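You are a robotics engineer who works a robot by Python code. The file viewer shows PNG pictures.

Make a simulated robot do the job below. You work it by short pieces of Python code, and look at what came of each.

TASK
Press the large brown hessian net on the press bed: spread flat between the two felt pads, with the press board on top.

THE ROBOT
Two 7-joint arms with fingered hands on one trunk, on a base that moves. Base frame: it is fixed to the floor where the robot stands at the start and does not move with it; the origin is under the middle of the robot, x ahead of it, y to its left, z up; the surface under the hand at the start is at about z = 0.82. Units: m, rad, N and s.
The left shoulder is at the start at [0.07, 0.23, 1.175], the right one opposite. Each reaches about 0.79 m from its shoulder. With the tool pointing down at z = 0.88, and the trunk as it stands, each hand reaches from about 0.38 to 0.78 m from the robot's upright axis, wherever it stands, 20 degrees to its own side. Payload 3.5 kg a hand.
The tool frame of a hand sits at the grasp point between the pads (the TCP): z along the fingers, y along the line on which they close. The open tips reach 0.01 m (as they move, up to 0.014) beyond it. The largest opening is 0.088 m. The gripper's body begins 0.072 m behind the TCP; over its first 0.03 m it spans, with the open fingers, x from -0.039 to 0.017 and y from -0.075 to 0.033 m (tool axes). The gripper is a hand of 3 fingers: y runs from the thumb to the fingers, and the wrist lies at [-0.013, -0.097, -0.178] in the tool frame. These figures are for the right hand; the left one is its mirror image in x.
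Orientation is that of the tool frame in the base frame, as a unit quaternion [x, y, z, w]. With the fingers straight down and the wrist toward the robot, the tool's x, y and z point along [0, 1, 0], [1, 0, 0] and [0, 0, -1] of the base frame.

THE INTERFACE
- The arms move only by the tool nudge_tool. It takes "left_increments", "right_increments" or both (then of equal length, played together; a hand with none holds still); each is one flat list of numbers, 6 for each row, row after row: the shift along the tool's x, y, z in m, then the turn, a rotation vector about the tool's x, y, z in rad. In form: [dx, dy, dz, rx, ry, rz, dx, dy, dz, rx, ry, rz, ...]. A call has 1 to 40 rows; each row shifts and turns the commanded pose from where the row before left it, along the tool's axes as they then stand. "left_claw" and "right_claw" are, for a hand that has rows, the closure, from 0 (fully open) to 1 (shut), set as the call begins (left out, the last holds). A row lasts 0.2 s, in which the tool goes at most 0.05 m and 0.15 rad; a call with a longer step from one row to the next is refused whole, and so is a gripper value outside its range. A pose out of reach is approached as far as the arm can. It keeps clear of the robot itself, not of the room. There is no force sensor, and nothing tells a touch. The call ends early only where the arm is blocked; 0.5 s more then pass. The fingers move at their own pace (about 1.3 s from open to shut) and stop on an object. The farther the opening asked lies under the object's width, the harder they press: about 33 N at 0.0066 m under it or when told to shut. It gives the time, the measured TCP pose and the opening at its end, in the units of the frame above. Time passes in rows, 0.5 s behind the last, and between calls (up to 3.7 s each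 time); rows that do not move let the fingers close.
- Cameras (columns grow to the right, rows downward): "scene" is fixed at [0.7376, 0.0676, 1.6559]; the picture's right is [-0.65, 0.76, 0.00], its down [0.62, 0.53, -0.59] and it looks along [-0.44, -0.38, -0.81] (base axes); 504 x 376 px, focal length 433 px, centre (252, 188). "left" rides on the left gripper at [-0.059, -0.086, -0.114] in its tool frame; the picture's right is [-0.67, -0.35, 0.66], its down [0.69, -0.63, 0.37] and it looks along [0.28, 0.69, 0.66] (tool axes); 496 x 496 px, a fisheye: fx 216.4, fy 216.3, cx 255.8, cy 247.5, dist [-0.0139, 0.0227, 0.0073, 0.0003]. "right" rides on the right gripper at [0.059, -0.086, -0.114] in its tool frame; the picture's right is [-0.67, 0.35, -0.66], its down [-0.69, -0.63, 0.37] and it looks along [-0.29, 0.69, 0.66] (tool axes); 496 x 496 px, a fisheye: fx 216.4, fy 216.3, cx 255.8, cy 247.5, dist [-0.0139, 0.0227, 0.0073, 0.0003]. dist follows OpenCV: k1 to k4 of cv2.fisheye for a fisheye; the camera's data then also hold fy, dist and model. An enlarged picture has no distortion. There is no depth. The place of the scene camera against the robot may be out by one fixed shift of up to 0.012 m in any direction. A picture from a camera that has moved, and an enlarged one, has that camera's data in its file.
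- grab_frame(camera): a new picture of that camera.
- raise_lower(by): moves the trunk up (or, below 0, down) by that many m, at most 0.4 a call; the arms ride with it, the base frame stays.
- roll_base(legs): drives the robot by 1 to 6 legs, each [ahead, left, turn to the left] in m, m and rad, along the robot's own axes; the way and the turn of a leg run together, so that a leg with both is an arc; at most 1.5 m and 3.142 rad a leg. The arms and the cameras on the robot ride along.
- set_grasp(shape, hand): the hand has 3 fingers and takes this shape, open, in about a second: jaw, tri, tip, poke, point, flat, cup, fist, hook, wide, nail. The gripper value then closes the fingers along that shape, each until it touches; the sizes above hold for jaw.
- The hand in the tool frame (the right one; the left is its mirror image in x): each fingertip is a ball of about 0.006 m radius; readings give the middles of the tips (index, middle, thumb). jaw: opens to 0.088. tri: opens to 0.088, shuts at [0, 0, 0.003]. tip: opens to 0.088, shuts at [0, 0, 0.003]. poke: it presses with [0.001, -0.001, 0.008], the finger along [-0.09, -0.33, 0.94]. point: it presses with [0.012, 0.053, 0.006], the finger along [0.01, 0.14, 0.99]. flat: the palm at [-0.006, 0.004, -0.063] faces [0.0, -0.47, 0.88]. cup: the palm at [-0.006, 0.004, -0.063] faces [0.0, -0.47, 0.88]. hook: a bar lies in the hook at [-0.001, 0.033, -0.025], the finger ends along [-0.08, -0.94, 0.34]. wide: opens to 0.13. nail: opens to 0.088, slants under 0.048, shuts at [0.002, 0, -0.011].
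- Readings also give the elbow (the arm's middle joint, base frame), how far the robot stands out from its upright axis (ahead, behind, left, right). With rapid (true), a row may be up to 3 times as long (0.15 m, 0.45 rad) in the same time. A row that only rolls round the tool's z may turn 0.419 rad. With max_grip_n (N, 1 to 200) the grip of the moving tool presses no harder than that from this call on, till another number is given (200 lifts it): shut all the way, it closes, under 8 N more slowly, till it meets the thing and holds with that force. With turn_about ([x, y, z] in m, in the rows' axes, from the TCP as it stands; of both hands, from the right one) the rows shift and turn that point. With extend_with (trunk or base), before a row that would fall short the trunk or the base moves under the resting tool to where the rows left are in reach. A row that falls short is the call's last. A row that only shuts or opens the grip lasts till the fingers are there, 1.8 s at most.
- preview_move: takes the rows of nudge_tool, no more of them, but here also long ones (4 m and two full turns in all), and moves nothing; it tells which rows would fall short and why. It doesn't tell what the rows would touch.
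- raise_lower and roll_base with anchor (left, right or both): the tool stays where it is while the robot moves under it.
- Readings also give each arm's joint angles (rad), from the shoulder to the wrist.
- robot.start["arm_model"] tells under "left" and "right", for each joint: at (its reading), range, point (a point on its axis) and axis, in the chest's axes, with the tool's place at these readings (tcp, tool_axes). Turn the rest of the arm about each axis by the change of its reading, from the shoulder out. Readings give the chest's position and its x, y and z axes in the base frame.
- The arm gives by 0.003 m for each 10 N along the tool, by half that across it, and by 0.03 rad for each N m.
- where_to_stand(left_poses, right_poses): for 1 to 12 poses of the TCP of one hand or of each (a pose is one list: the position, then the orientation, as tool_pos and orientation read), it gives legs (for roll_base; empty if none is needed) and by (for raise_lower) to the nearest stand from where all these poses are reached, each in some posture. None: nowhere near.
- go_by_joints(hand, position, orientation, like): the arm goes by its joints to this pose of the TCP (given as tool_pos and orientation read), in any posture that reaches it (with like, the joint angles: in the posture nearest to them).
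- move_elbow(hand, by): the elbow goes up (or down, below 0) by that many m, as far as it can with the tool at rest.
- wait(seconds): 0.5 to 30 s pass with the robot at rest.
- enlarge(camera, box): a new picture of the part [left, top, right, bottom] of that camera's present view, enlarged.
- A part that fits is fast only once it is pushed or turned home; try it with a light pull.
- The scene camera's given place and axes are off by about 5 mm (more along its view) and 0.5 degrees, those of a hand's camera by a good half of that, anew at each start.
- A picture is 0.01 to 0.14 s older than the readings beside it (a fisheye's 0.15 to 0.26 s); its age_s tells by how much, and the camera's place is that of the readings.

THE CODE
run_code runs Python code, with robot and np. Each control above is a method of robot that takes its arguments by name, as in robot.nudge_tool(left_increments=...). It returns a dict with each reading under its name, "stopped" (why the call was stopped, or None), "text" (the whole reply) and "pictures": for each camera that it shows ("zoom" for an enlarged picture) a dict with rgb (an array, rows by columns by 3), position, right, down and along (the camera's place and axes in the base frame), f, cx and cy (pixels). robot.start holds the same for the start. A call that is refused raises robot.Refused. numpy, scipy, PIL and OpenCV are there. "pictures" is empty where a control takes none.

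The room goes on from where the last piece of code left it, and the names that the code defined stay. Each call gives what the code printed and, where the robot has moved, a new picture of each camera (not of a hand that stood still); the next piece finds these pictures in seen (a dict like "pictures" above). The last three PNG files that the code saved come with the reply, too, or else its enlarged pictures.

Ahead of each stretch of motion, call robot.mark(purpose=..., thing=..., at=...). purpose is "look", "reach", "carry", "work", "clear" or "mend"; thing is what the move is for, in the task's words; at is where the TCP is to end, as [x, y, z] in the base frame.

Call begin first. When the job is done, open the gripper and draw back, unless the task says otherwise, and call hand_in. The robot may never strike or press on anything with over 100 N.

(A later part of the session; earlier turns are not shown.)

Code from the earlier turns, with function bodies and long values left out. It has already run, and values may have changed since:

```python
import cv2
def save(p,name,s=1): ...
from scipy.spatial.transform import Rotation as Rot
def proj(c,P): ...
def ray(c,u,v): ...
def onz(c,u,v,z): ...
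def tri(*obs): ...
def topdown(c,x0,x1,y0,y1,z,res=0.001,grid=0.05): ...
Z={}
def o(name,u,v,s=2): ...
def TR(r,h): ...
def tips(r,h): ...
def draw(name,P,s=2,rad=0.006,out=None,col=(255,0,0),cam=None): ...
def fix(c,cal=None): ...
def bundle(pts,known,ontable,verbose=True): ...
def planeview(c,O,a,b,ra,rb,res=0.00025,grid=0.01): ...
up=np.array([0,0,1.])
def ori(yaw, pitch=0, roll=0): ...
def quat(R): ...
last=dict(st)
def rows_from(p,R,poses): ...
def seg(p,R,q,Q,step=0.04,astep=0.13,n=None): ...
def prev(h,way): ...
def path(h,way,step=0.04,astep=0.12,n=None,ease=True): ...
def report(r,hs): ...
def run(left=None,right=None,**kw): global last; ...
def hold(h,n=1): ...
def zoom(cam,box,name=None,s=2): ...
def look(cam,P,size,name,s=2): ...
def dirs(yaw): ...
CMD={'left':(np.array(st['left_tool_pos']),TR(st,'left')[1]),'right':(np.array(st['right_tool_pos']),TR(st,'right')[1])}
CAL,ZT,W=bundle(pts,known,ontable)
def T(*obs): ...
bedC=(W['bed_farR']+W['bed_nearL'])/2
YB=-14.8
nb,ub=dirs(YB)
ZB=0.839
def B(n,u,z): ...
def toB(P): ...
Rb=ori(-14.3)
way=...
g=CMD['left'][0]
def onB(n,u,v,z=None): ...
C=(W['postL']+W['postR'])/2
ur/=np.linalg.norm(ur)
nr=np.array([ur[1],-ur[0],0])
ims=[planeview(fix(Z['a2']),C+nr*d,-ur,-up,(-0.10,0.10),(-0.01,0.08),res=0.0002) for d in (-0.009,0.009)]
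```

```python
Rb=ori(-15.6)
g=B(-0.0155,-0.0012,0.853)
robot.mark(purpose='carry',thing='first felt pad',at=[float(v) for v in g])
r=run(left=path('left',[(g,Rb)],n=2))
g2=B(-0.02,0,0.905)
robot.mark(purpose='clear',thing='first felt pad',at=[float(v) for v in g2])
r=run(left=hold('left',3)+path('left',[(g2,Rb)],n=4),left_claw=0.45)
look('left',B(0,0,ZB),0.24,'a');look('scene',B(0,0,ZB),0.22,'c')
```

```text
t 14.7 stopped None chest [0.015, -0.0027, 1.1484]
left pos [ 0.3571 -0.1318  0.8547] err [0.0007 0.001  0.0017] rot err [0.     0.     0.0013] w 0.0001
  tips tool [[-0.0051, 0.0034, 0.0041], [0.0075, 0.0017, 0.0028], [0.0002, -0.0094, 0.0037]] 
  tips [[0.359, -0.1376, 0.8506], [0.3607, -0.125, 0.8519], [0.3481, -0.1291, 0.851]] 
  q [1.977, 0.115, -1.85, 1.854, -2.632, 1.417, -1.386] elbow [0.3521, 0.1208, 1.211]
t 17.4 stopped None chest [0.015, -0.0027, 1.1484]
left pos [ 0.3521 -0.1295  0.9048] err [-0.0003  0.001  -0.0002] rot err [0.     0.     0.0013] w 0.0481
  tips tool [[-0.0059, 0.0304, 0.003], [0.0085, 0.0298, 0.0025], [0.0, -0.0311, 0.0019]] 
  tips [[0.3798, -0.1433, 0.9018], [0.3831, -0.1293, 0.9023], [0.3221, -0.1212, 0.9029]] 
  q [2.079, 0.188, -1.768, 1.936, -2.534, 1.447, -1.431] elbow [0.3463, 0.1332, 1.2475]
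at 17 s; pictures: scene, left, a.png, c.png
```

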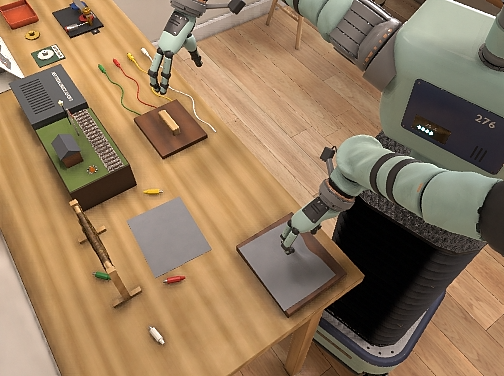

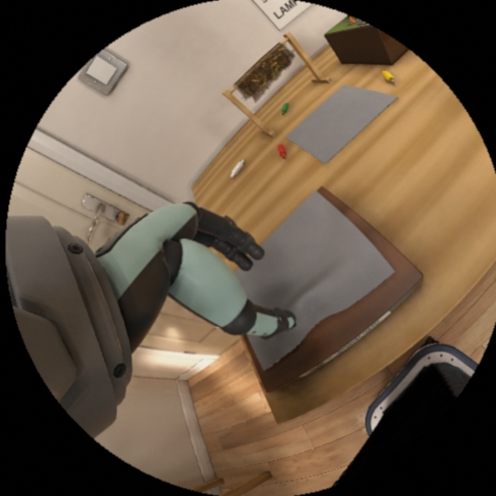

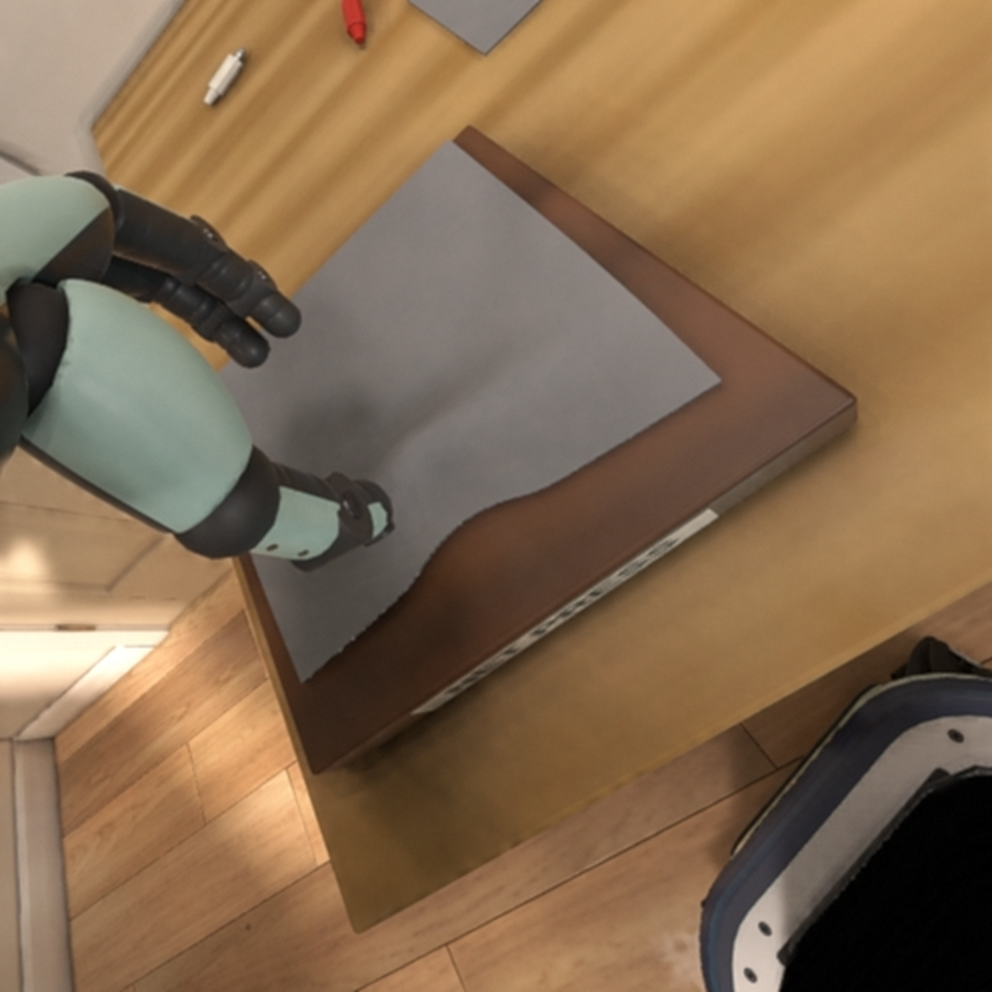

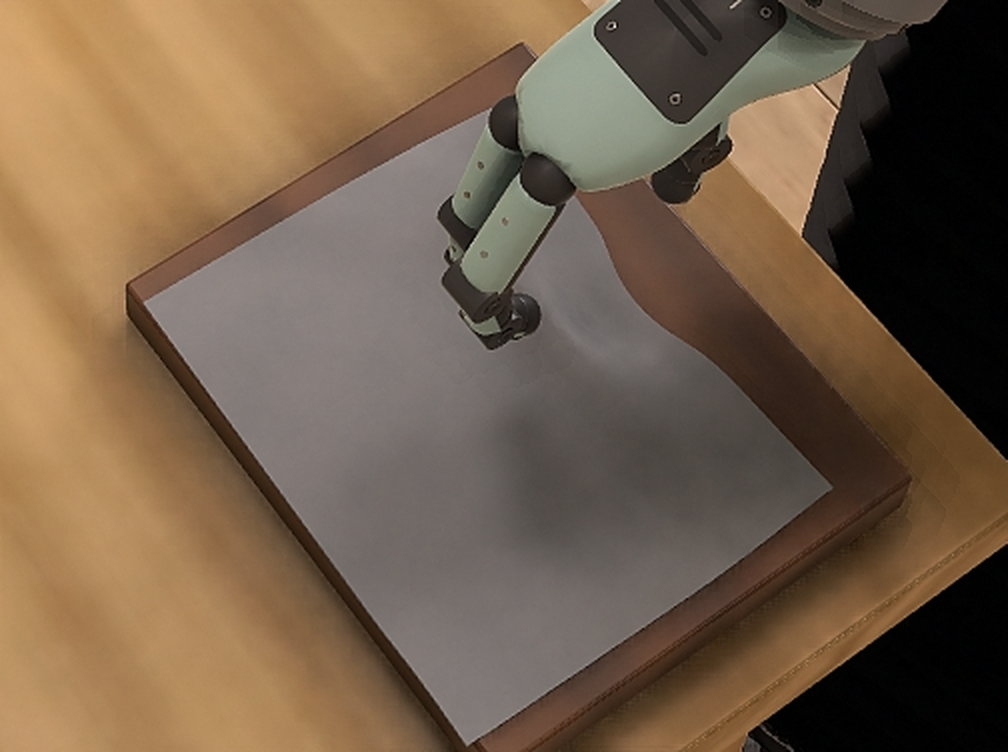

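```python
print('pad farR',onB('c',145,301),'farL',onB('c',469,746),'nearL',onB('c',833,488),'notch',onB('c',637,303))
print('left cam: farR',onB('a',452,140),'nearR',onB('a',722,380),'nearL',onB('a',302,682),'notch',onB('a',463,523),'bed nearR',onB('a',856,398),'bed nearL',onB('a',312,772),'bed farR',onB('a',469,124))
def bedview(z,name,zz=0.8405,res=0.00025):
    im=planeview(fix(z),B(0,0,zz),-ub,-nb,(-0.11,0.11),(-0.095,0.095),res=res,grid=0.02)
    for hu,hn,col in ((0.089,0.0735,(255,255,0)),):
        cv2.rectangle(im,(int((0.11-hu)/res),int((0.095-hn)/res)),(int((0.11+hu)/res),int((0.095+hn)/res)),col,1)
    save(im,name+'.png'); return im
bedview(look('scene',B(0,0,ZB),0.24,None),'p1'); bedview(look('left',B(0,0,ZB),0.24,None),'p2'); look('right',B(0,0,ZB),0.12,'b')
```

```text
pad farR [ 0.0719 -0.0813  0.8405] farL [0.0751 0.0787 0.8405] nearL [-0.0538  0.0783  0.8405] notch [-0.0456  0.0016  0.8405]
left cam: farR [ 0.0723 -0.081   0.8405] nearR [-0.0557 -0.0741  0.8405] nearL [-0.0519  0.0785  0.8405] notch [-0.0442  0.0028  0.8405] bed nearR [-0.0746 -0.0885  0.8405] bed nearL [-0.0735  0.0863  0.8405] bed farR [ 0.0716 -0.0894  0.8405]
at 17 s; pictures: p1.png, p2.png, b.png
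```

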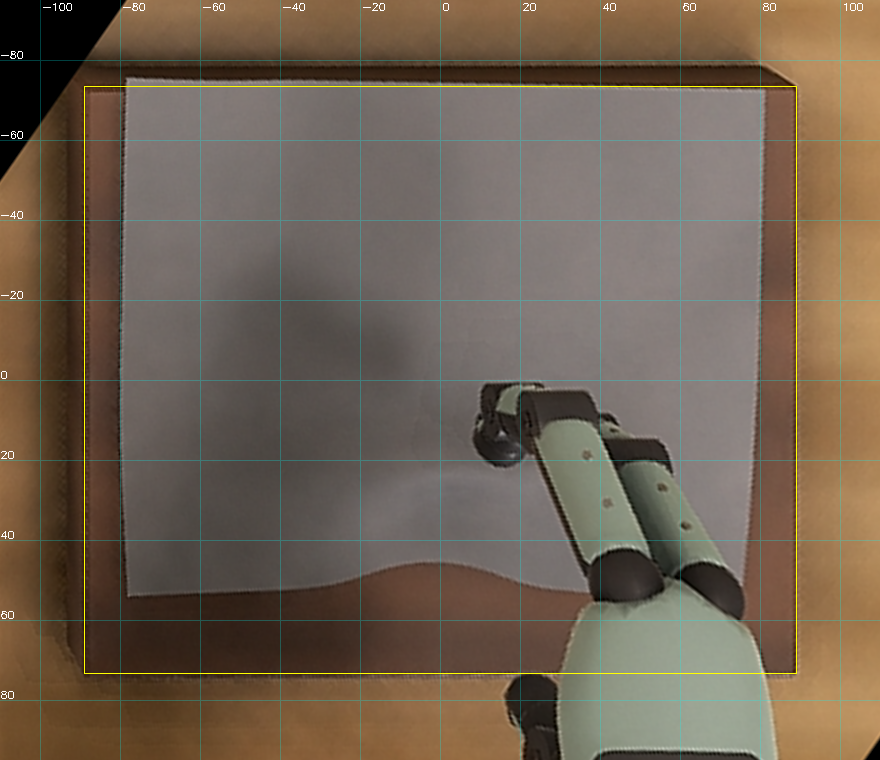

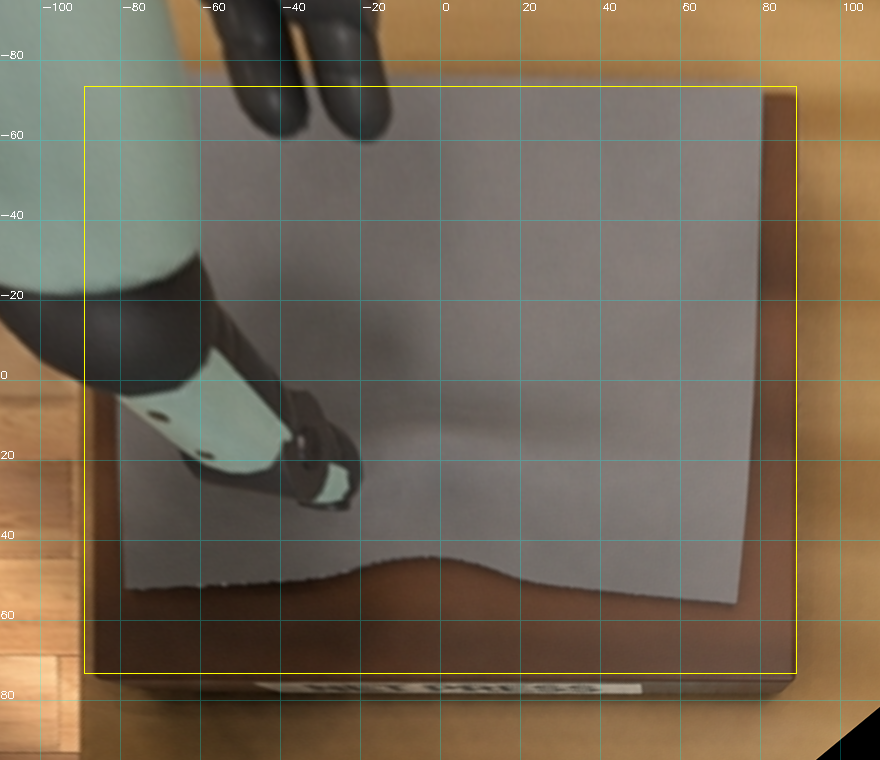

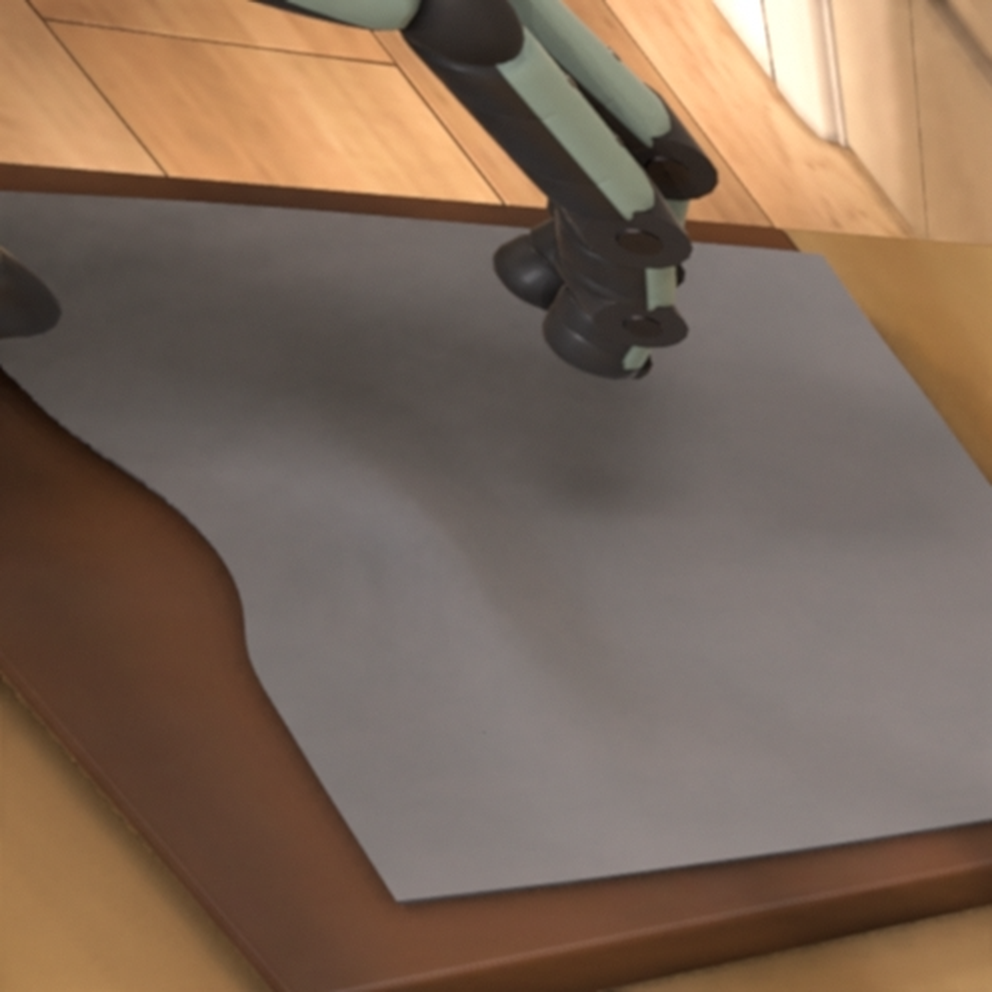

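```python
Rp=ori(-15,12); th=np.array(last['left_fingertips'][2])
def at_tip(P,R,tip): return np.array(P)-R@tip
a0=at_tip(B(-0.038,0.002,0.858),Rp,th); a1=at_tip(B(-0.038,0.002,0.8437),Rp,th); a2=at_tip(B(-0.0575,0.002,0.8437),Rp,th)
robot.mark(purpose='mend',thing='first felt pad',at=[float(v) for v in a2])
r=run(left=path('left',[(a0,Rp),(a1,Rp)],step=0.014))
r=run(left=path('left',[(a2,Rp)],n=4))
bedview(look('scene',B(0,0,ZB),0.24,None),'p1'); bedview(look('left',B(0,0,ZB),0.26,None),'p2'); look('right',B(0,0,ZB),0.13,'b')
```

```text
t 19.1 stopped None chest [0.0136, -0.0014, 1.1484]
left pos [ 0.3638 -0.1327  0.8569] err [-0.0007 -0.001   0.0049] rot err [ 0.0001  0.0065 -0.0021] w 0.0475
  tips tool [[-0.0059, 0.0304, 0.003], [0.0085, 0.0298, 0.0025], [0.0016, -0.0298, 0.0022]] 
  tips [[0.3916, -0.1463, 0.8601], [0.3947, -0.1322, 0.8604], [0.3365, -0.1237, 0.8487]] 
  q [2.047, 0.03, -1.951, 1.897, -2.845, 1.545, -1.196] elbow [0.3388, 0.095, 1.2171]
t 20.4 stopped None chest [0.0139, -0.0023, 1.1477]
left pos [ 0.3471 -0.1279  0.8564] err [ 0.0015 -0.0011  0.0044] rot err [ 0.0001  0.0065 -0.0021] w 0.048
  tips tool [[-0.0059, 0.0304, 0.003], [0.0085, 0.0298, 0.0025], [-0.0002, -0.0297, 0.0023]] 
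  tips [[0.3749, -0.1415, 0.8596], [0.378, -0.1274, 0.8599], [0.3194, -0.1206, 0.8482]] 
  q [2.066, 0.007, -1.948, 1.944, -2.855, 1.593, -1.164] elbow [0.332, 0.0884, 1.2187]
at 20 s; pictures: scene, left, p1.png, p2.png, b.png
```

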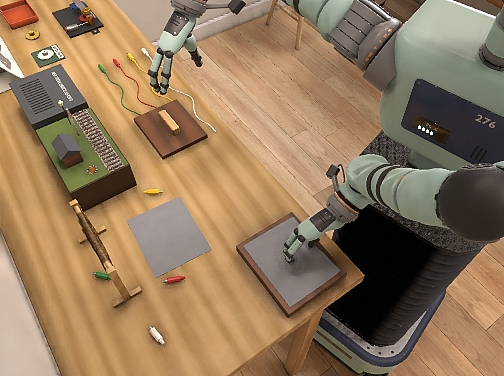

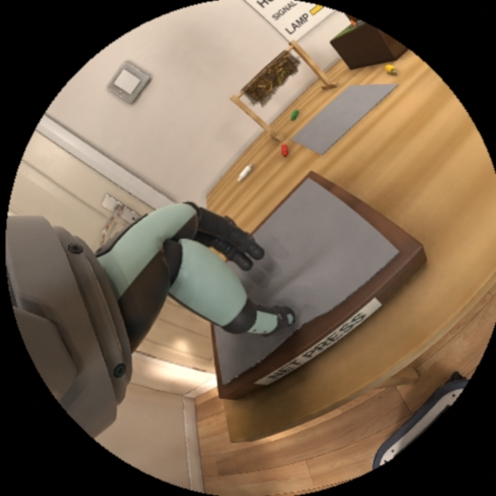

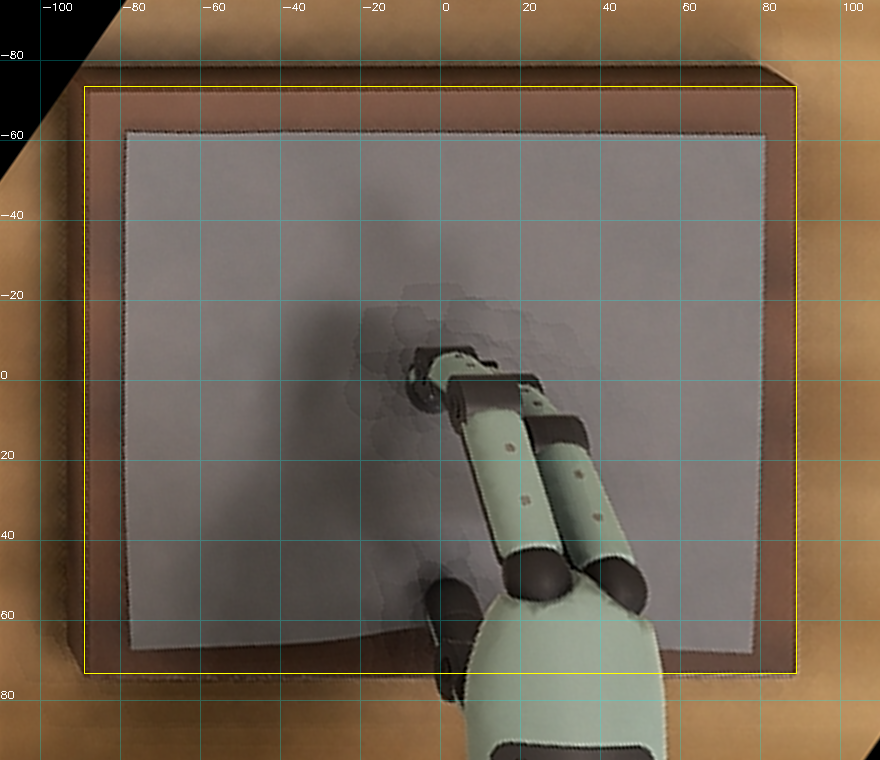

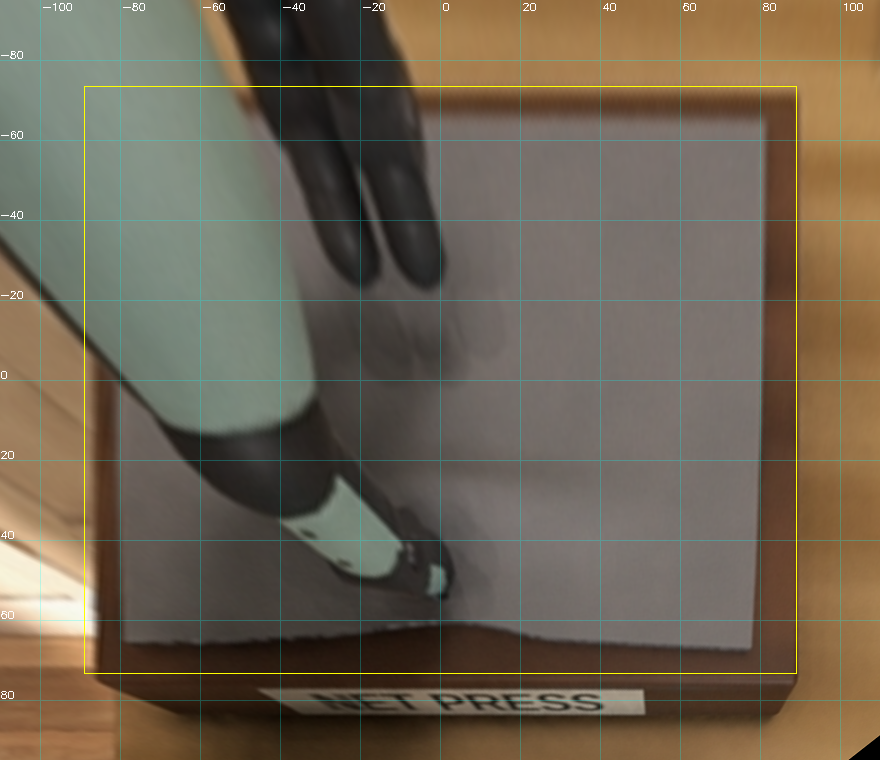

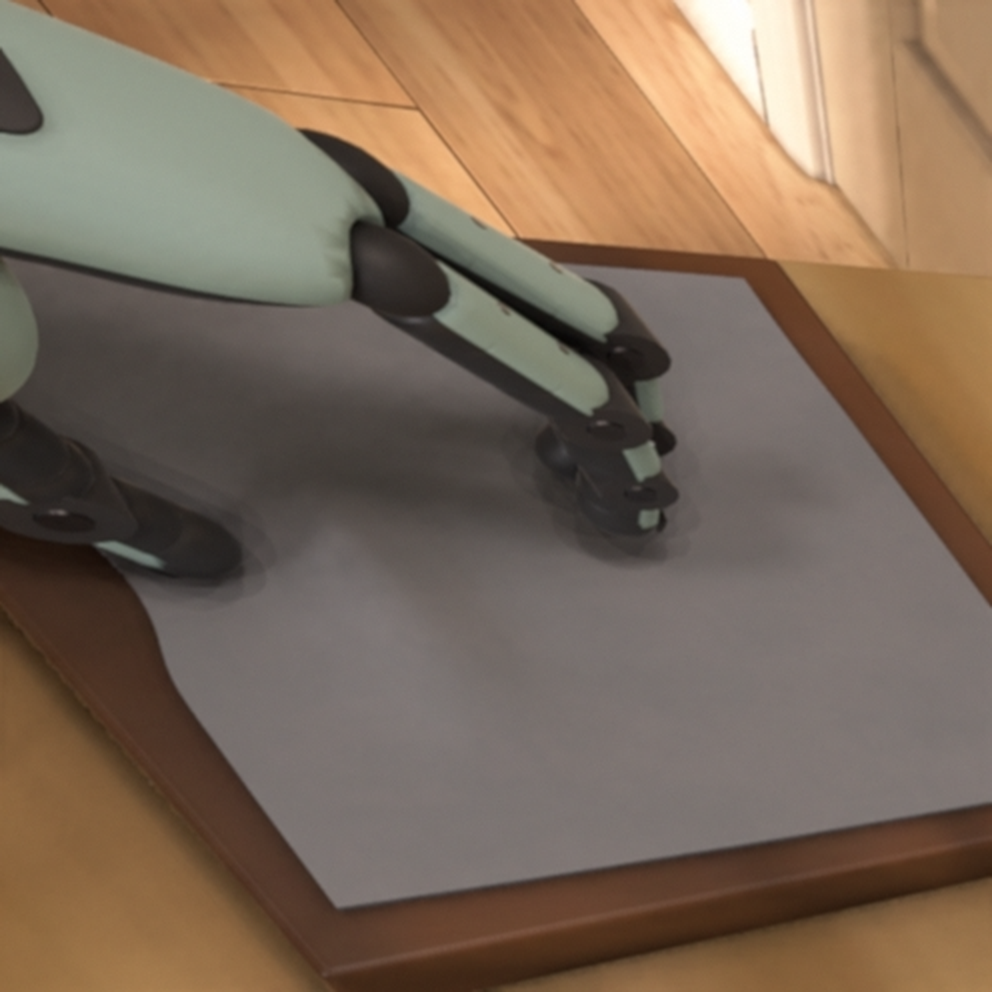

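```python
R_=ori(-15,1); thp=tips(last,'left')[2]; print(toB(thp))
a1=B(-0.0255,0.001,0.8455)
robot.mark(purpose='mend',thing='first felt pad',at=[float(v) for v in a1])
r=run(left=path('left',[(a1,R_)],n=3))
r=run(left=hold('left',2),left_claw=0.36)
bedview(look('scene',B(0,0,ZB),0.24,None),'p1'); bedview(look('left',B(0,0,ZB),0.26,None),'p2'); look('right',B(0,0,ZB),0.13,'b')
```

```text
[-0.0544  0.0011  0.8482]
t 21.5 stopped None chest [0.0137, -0.0022, 1.1477]
left pos [ 0.3477 -0.128   0.8516] err [0.0004 0.0001 0.0061] rot err [0.001  0.0016 0.0064] w 0.0534
  tips tool [[-0.0059, 0.0304, 0.003], [0.0085, 0.0298, 0.0025], [-0.0006, -0.035, 0.0025]] 
  tips [[0.3757, -0.1414, 0.8491], [0.3787, -0.1273, 0.8496], [0.3137, -0.1197, 0.8486]] 
  q [1.998, 0.091, -1.874, 1.88, -2.651, 1.431, -1.316] elbow [0.3497, 0.1127, 1.2087]
t 22.9 stopped None chest [0.0139, -0.0023, 1.1477]
left pos [ 0.3482 -0.1278  0.8515] err [0.0009 0.0003 0.006 ] rot err [-0.0018  0.002   0.0064] w 0.0563
  tips tool [[-0.0049, 0.0345, 0.0029], [0.0088, 0.0341, 0.0037], [-0.0002, -0.0342, 0.0031]] 
  tips [[0.3804, -0.1413, 0.8492], [0.3835, -0.1279, 0.8483], [0.3151, -0.1194, 0.8479]] 
  q [1.998, 0.091, -1.876, 1.88, -2.653, 1.431, -1.314] elbow [0.3507, 0.1155, 1.2099]
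at 23 s; pictures: scene, left, p1.png, p2.png, b.png
```

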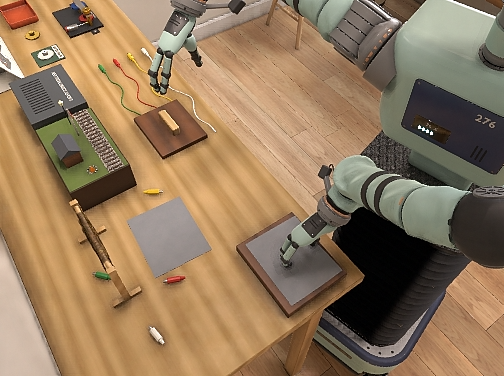

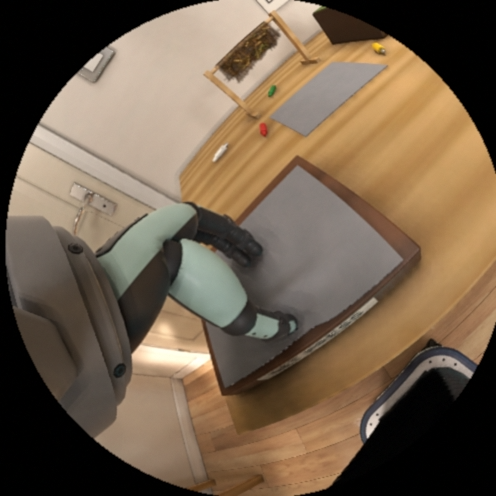

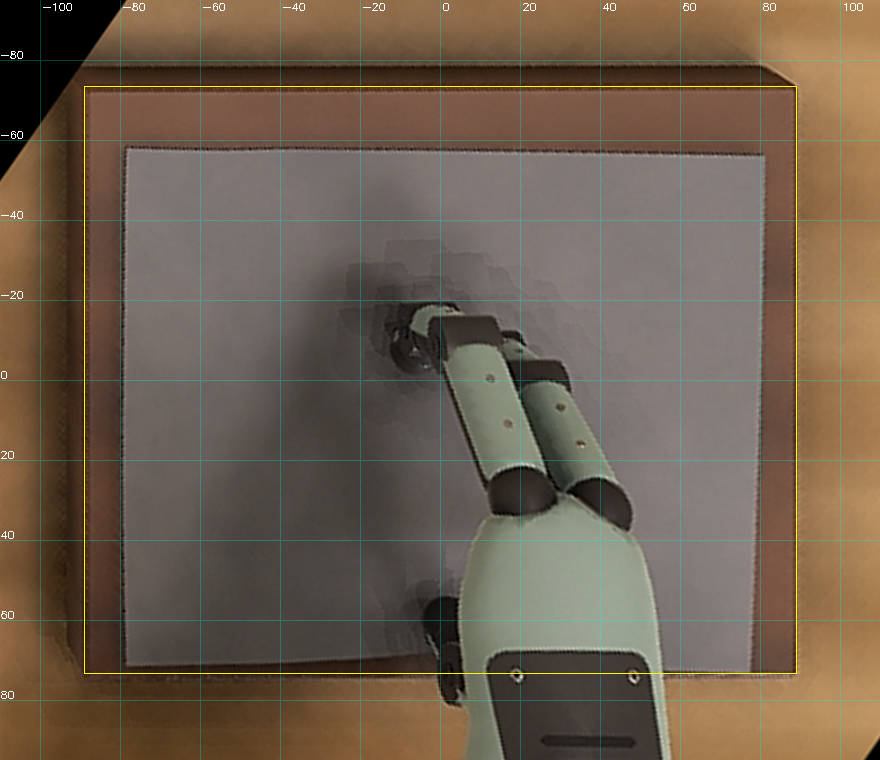

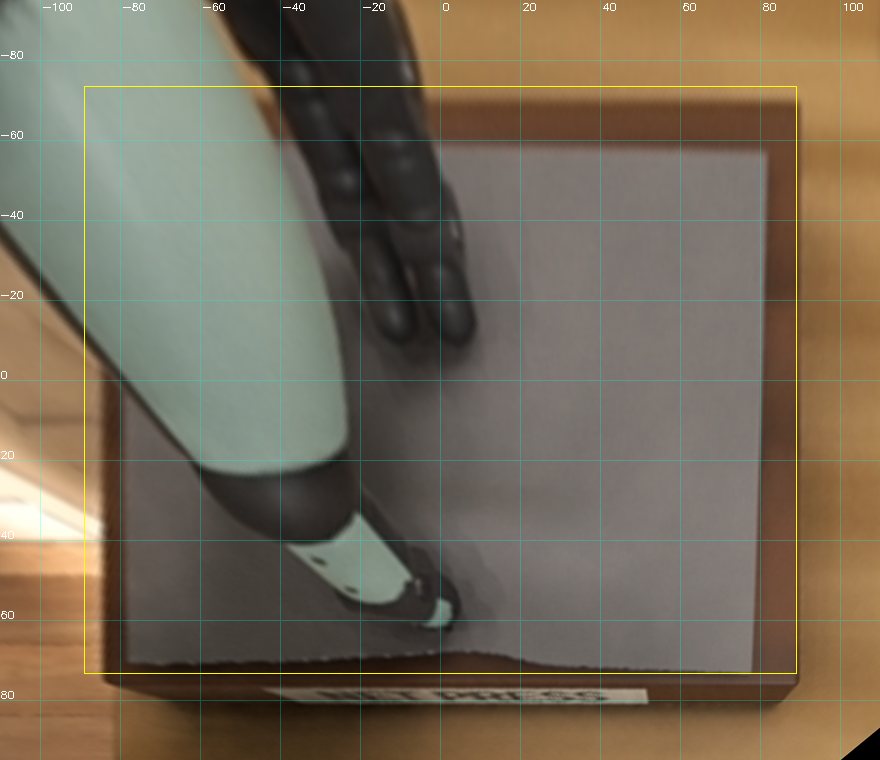

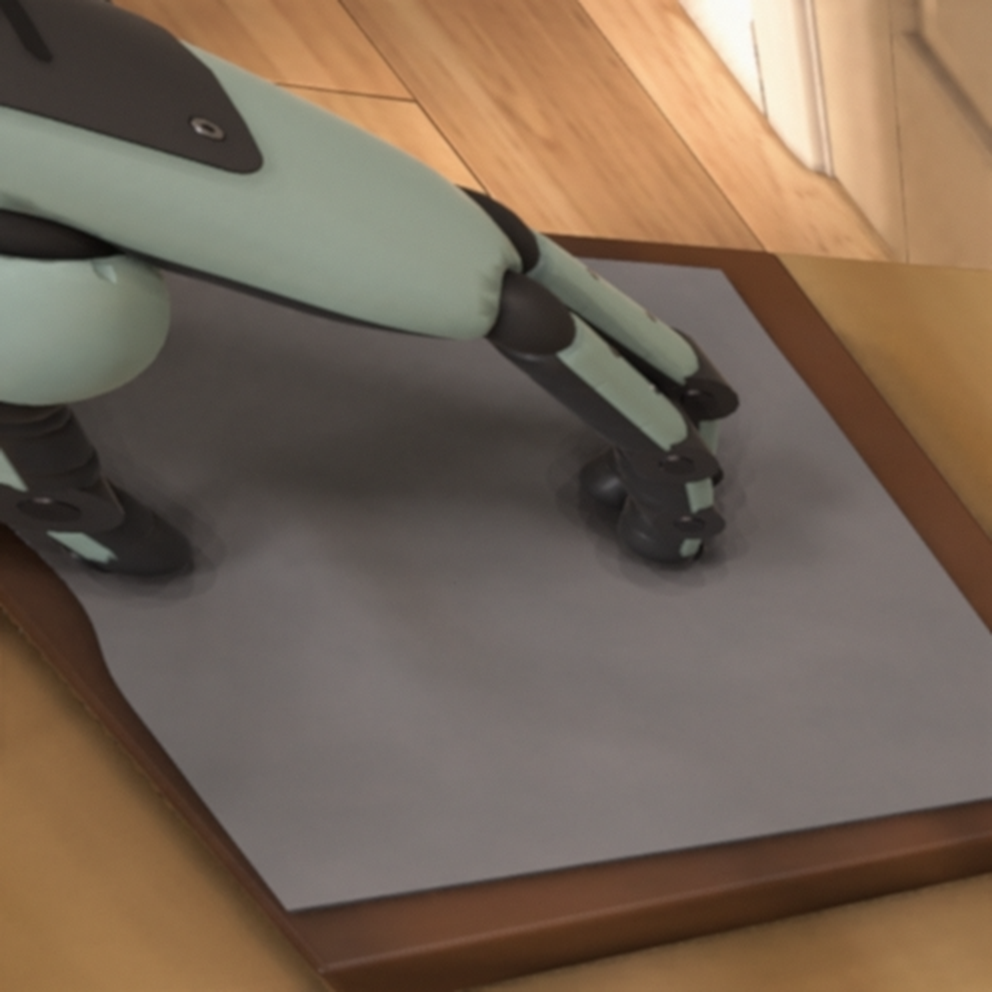

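```python
a1=B(-0.0185,0.001,0.847)
robot.mark(purpose='mend',thing='first felt pad',at=[float(v) for v in a1])
r=run(left=path('left',[(a1,R_)],n=2))
bedview(look('scene',B(0,0,ZB),0.24,None),'p1'); look('right',B(0,0,ZB),0.13,'b')
```

```text
t 23.8 stopped None chest [0.0129, -0.0028, 1.1481]
left pos [ 0.3518 -0.1295  0.8514] err [-0.0023  0.0004  0.0044] rot err [0.0011 0.0016 0.0036] w 0.0475
  tips tool [[-0.0046, 0.0255, 0.0027], [0.0087, 0.0318, 0.0027], [0.0005, -0.0304, 0.0034]] 
  tips [[0.3753, -0.1405, 0.8491], [0.3848, -0.1292, 0.8492], [0.3226, -0.1213, 0.8475]] 
  q [1.995, 0.094, -1.876, 1.862, -2.644, 1.417, -1.328] elbow [0.351, 0.1168, 1.2112]
at 25 s; pictures: scene, left, p1.png, b.png
```

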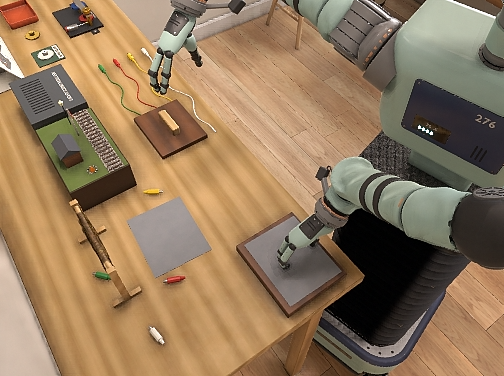

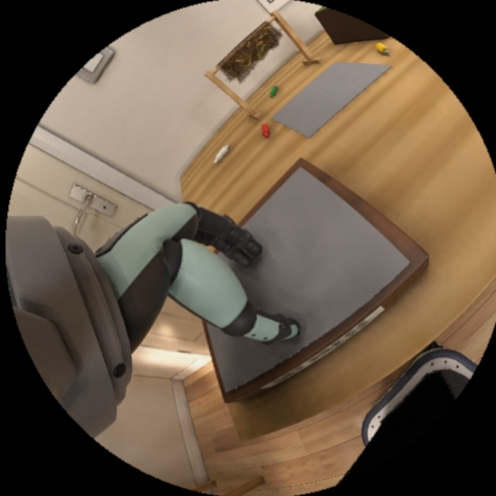

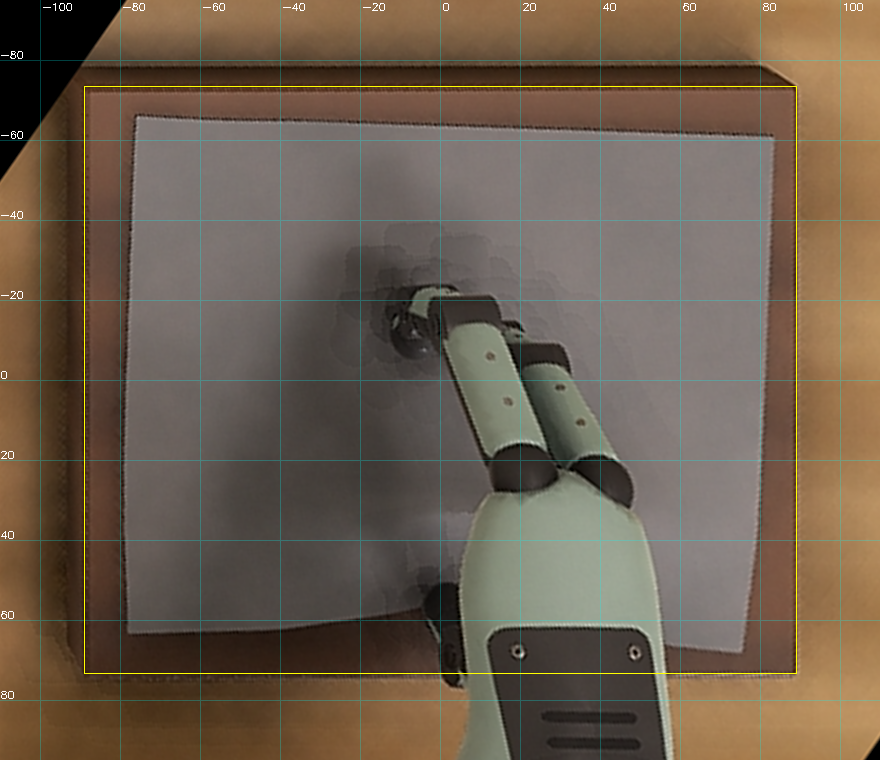

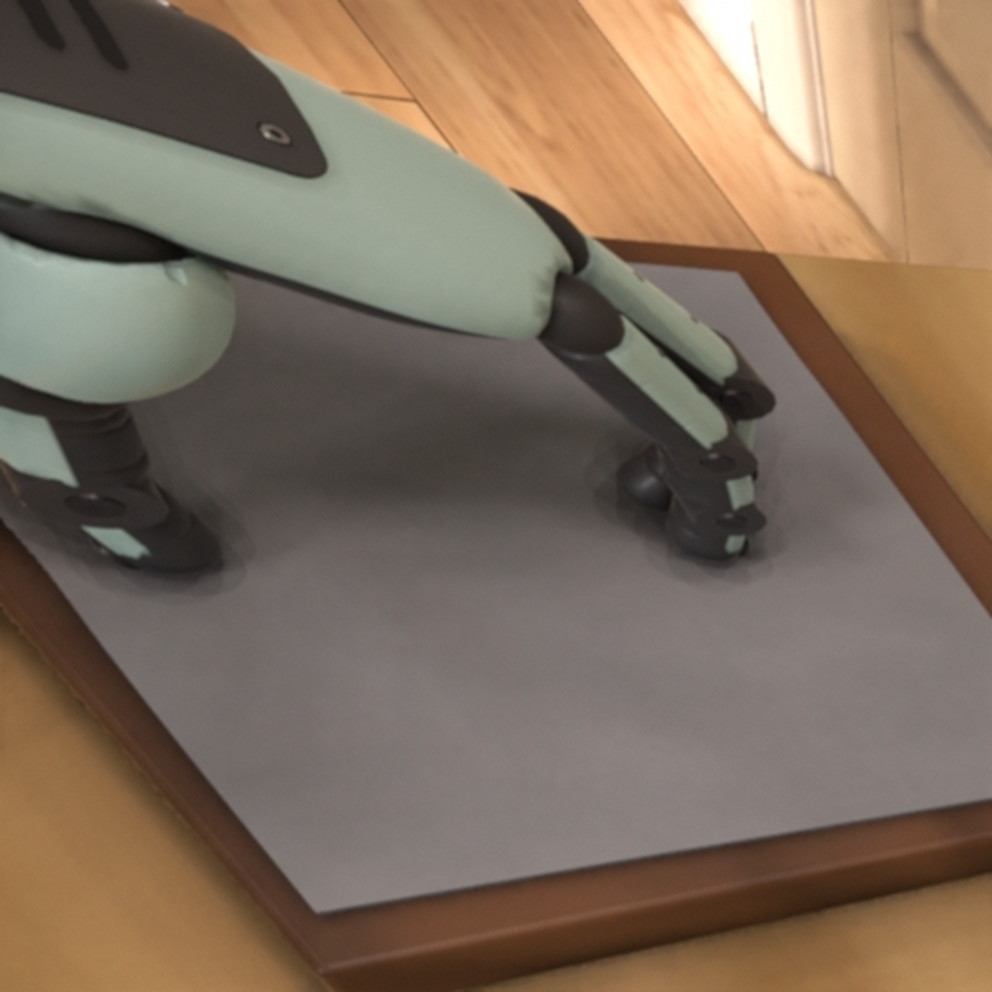

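```python
YR=float(np.degrees(np.arctan2(nr[1],nr[0]))); RC=C.copy(); RC[2]=0.9400
Lpark=(B(0.094,0.176,0.885),ori(-75))
print(prev('left',[(CMD['left'][0]+up*0.05,R_),Lpark]))
Rn=ori(YR,45)
for pb in (0,-25,25):
    print(pb,prev('right',[(RC-Rn[:,2]*0.04,Rn),(RC,Rn),(RC-Rn[:,2]*0.1,Rn),(B(0.03,0,0.93),ori(YB,pb)),(B(0,0,0.853),ori(YB,pb))]))
```

```text
every row is in reach
left fingertips at the last pose, as now bent (base frame): [[0.512, -0.023, 0.883], [0.525, -0.018, 0.884], [0.497, 0.052, 0.885]]
0 right hand would fall short: row 11, 12 (row 11: the arm would meet the other arm; short by 0.031 m and 0.087 rad; the last pose is in reach with the trunk moved by 0.2 m; with extend_with the robot looks for a place from which the rows are in reach)
right fingertips at the last pose, as now bent (base frame): [[0.42, -0.142, 0.853], [0.418, -0.156, 0.852], [0.323, -0.122, 0.854]]
-25 every row is in reach
right fingertips at the last pose, as now bent (base frame): [[0.415, -0.141, 0.833], [0.412, -0.155, 0.831], [0.327, -0.123, 0.875]]
25 right hand would fall short: row 10, 11, 12 (row 10: the arm would meet the other arm; short by 0.022 m and 0.017 rad; the last pose is in reach with the trunk moved by 0.05 m; with extend_with the robot looks for a place from which the rows are in reach)
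right fingertips at the last pose, as now bent (base frame): [[0.417, -0.141, 0.874], [0.414, -0.155, 0.874], [0.328, -0.123, 0.833]]
at 25 s; pictures: scene
```

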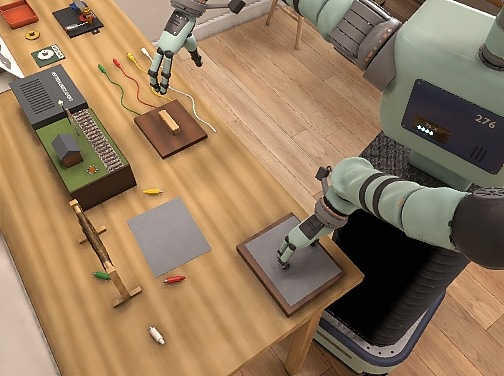

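```python
pl=path('left',[(CMD['left'][0]+up*0.025,R_),(B(0.01,0.05,0.905),ori(-30)),Lpark],step=0.03)
pre=RC-Rn[:,2]*0.035
pr=path('right',[(RC-Rn[:,2]*0.12+up*0.01,ori(YR+3,38)),(pre,Rn)],step=0.035)
print(len(pl),len(pr))
robot.mark(purpose='reach',thing='large brown hessian net',at=[float(v) for v in pre])
r=run(left=pl,right=pr,right_claw=0.66)
look('right',RC,0.12,'a'); look('left',RC,0.12,'b'); look('scene',RC,0.12,'c')
```

```text
12 11
t 28.1 stopped None chest [0.017, -0.002, 1.1473]
left pos [0.5074 0.0109 0.886 ] err [-0.0002  0.0004  0.001 ] rot err [-0.0017 -0.0022  0.003 ] w 0.06
  tips tool [[-0.0049, 0.0342, 0.0048], [0.009, 0.0347, 0.0032], [0.0005, -0.0346, 0.0028]] 
  tips [[0.5116, -0.0234, 0.8813], [0.5252, -0.0202, 0.8829], [0.4988, 0.0444, 0.8831]] 
  q [2.215, 0.443, -2.55, 1.614, -2.042, -0.407, -1.957] elbow [0.3485, 0.2109, 1.2983]
right pos [ 0.5922 -0.4077  0.9656] err [0.0005 0.0022 0.0009] rot err [-0.0024 -0.0023  0.0002] w 0.0306
  tips tool [[0.0044, 0.0207, 0.0035], [-0.009, 0.0208, 0.0022], [0.0003, -0.0219, 0.003]] 
  tips [[0.6098, -0.4079, 0.9778], [0.6055, -0.4206, 0.9788], [0.5794, -0.404, 0.948]] 
  q [-1.154, 2.499, 0.616, 1.82, 0.134, -1.239, 2.943] elbow [0.2369, -0.4461, 1.2526]
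at 28 s; pictures: scene, right, left, a.png, b.png, c.png
```

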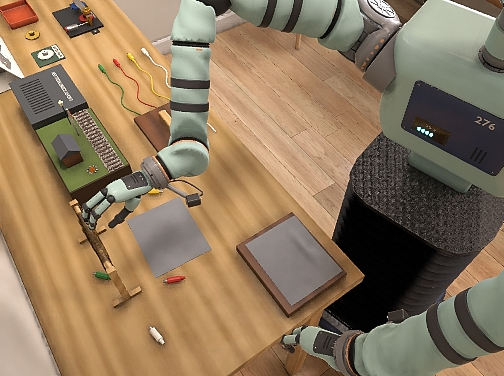

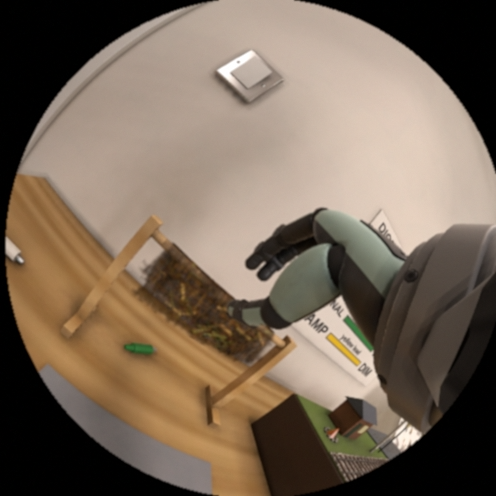

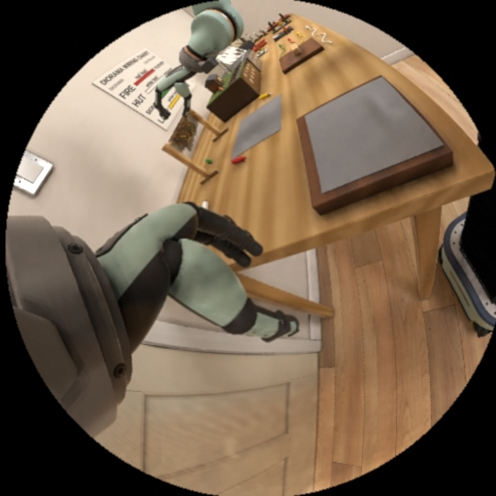

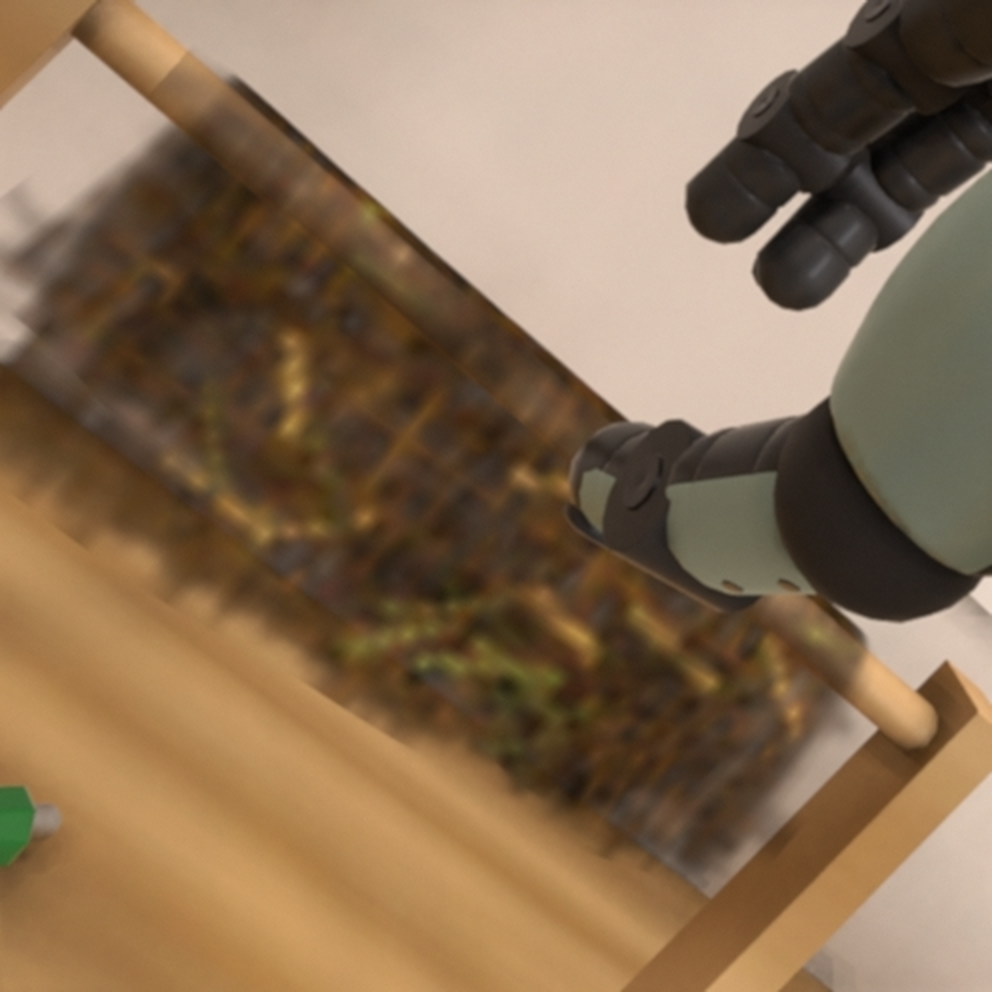

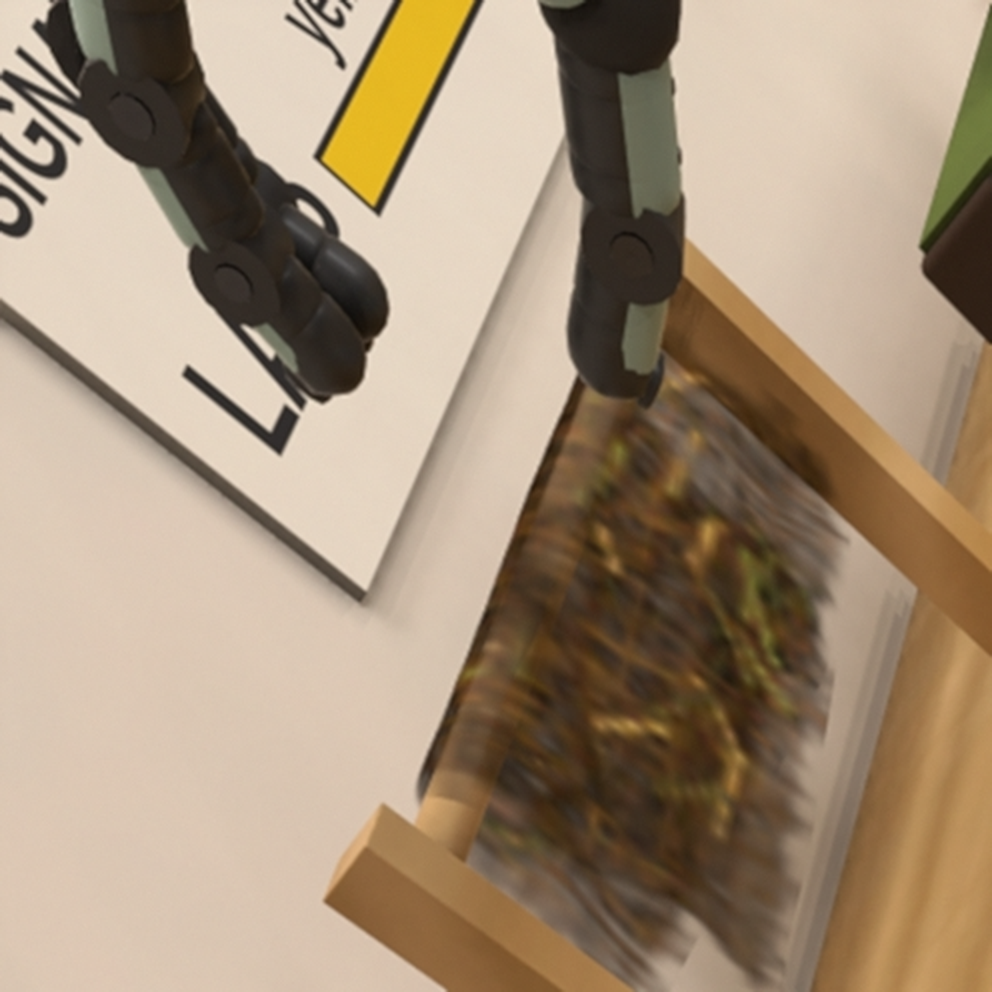

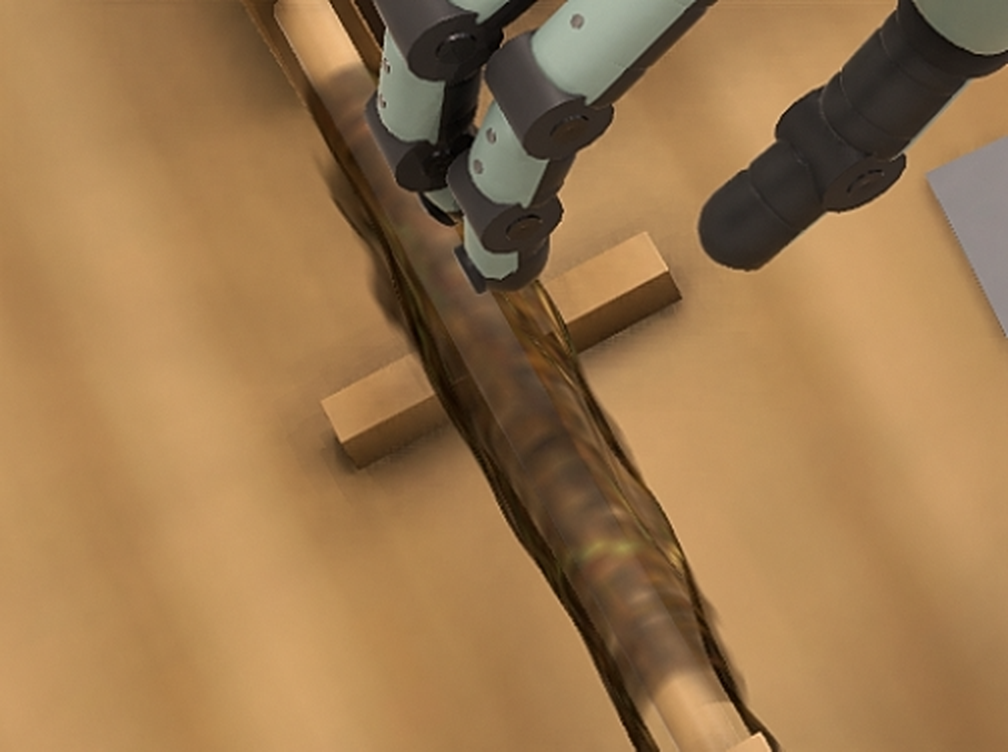

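```python
for pb in (0,-25,25):
    print(pb,prev('right',[(RC+Rn[:,2]*0.002,Rn),(RC-Rn[:,2]*0.03,Rn),(RC-Rn[:,2]*0.05+up*0.04,Rn),(B(0.03,0,0.93),ori(YB,pb)),(B(0,0,0.853),ori(YB,pb))]))
AM=robot.start['arm_model']
def fk(h,q,rd=None):
    rd=rd or last; m=AM[h]; R=np.eye(3); t=np.zeros(3); pts_=[]
    for i in range(7):
        a=np.array(m['axis'][i]); p=np.array(m['point'][i]); pts_.append(R@p+t)
        Ri=Rot.from_rotvec(a/np.linalg.norm(a)*(q[i]-m['at'][i])).as_matrix()
        t=R@(p-Ri@p)+t; R=R@Ri
    Cx=np.array(rd['chest axes']).T; c=np.array(rd['chest position'])
    return Cx@(R@np.array(m['tcp'])+t)+c, Cx@R@np.array(m['tool_axes']).T, [Cx@p+c for p in pts_]
p,R,_=fk('right',last['right_joint angles']); print(p,last['right_tool_pos'],Rot.from_matrix(R.T@TR(last,'right')[1]).magnitude())
t=tips(last,'right')
for k in 'abc':
    draw(k,list(t)+[RC+ur*x for x in (-0.08,-0.04,0,0.04,0.08)],cam=fix(Z[k]),rad=0.004,out=k+'d.png')
```

```text
0 right hand would fall short: row 1, 7, 8 (row 1: joint 1, 2, 7 at its end (1 is at the shoulder); short by 0.026 m and 0.0 rad; another posture of the arm reaches the last pose; with extend_with the robot looks for a place from which the rows are in reach)
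right fingertips at the last pose, as now bent (base frame): [[0.393, -0.135, 0.852], [0.39, -0.149, 0.852], [0.351, -0.129, 0.853]]
-25 right hand would fall short: row 1, 7, 8 (row 1: joint 1, 2, 7 at its end (1 is at the shoulder); short by 0.026 m and 0.0 rad; another posture of the arm reaches the last pose; with extend_with the robot looks for a place from which the rows are in reach)
right fingertips at the last pose, as now bent (base frame): [[0.39, -0.135, 0.844], [0.387, -0.148, 0.844], [0.352, -0.13, 0.862]]
25 right hand would fall short: row 1, 6, 7, 8 (row 1: joint 1, 2, 7 at its end (1 is at the shoulder); short by 0.026 m and 0.0 rad; another posture of the arm reaches the last pose; with extend_with the robot looks for a place from which the rows are in reach)
right fingertips at the last pose, as now bent (base frame): [[0.393, -0.135, 0.861], [0.389, -0.149, 0.861], [0.354, -0.13, 0.844]]
[ 0.5903 -0.4071  0.9704] [0.5922, -0.4077, 0.9656] 0.003707620614864278
at 28 s; pictures: scene, ad.png, bd.png, cd.png
```

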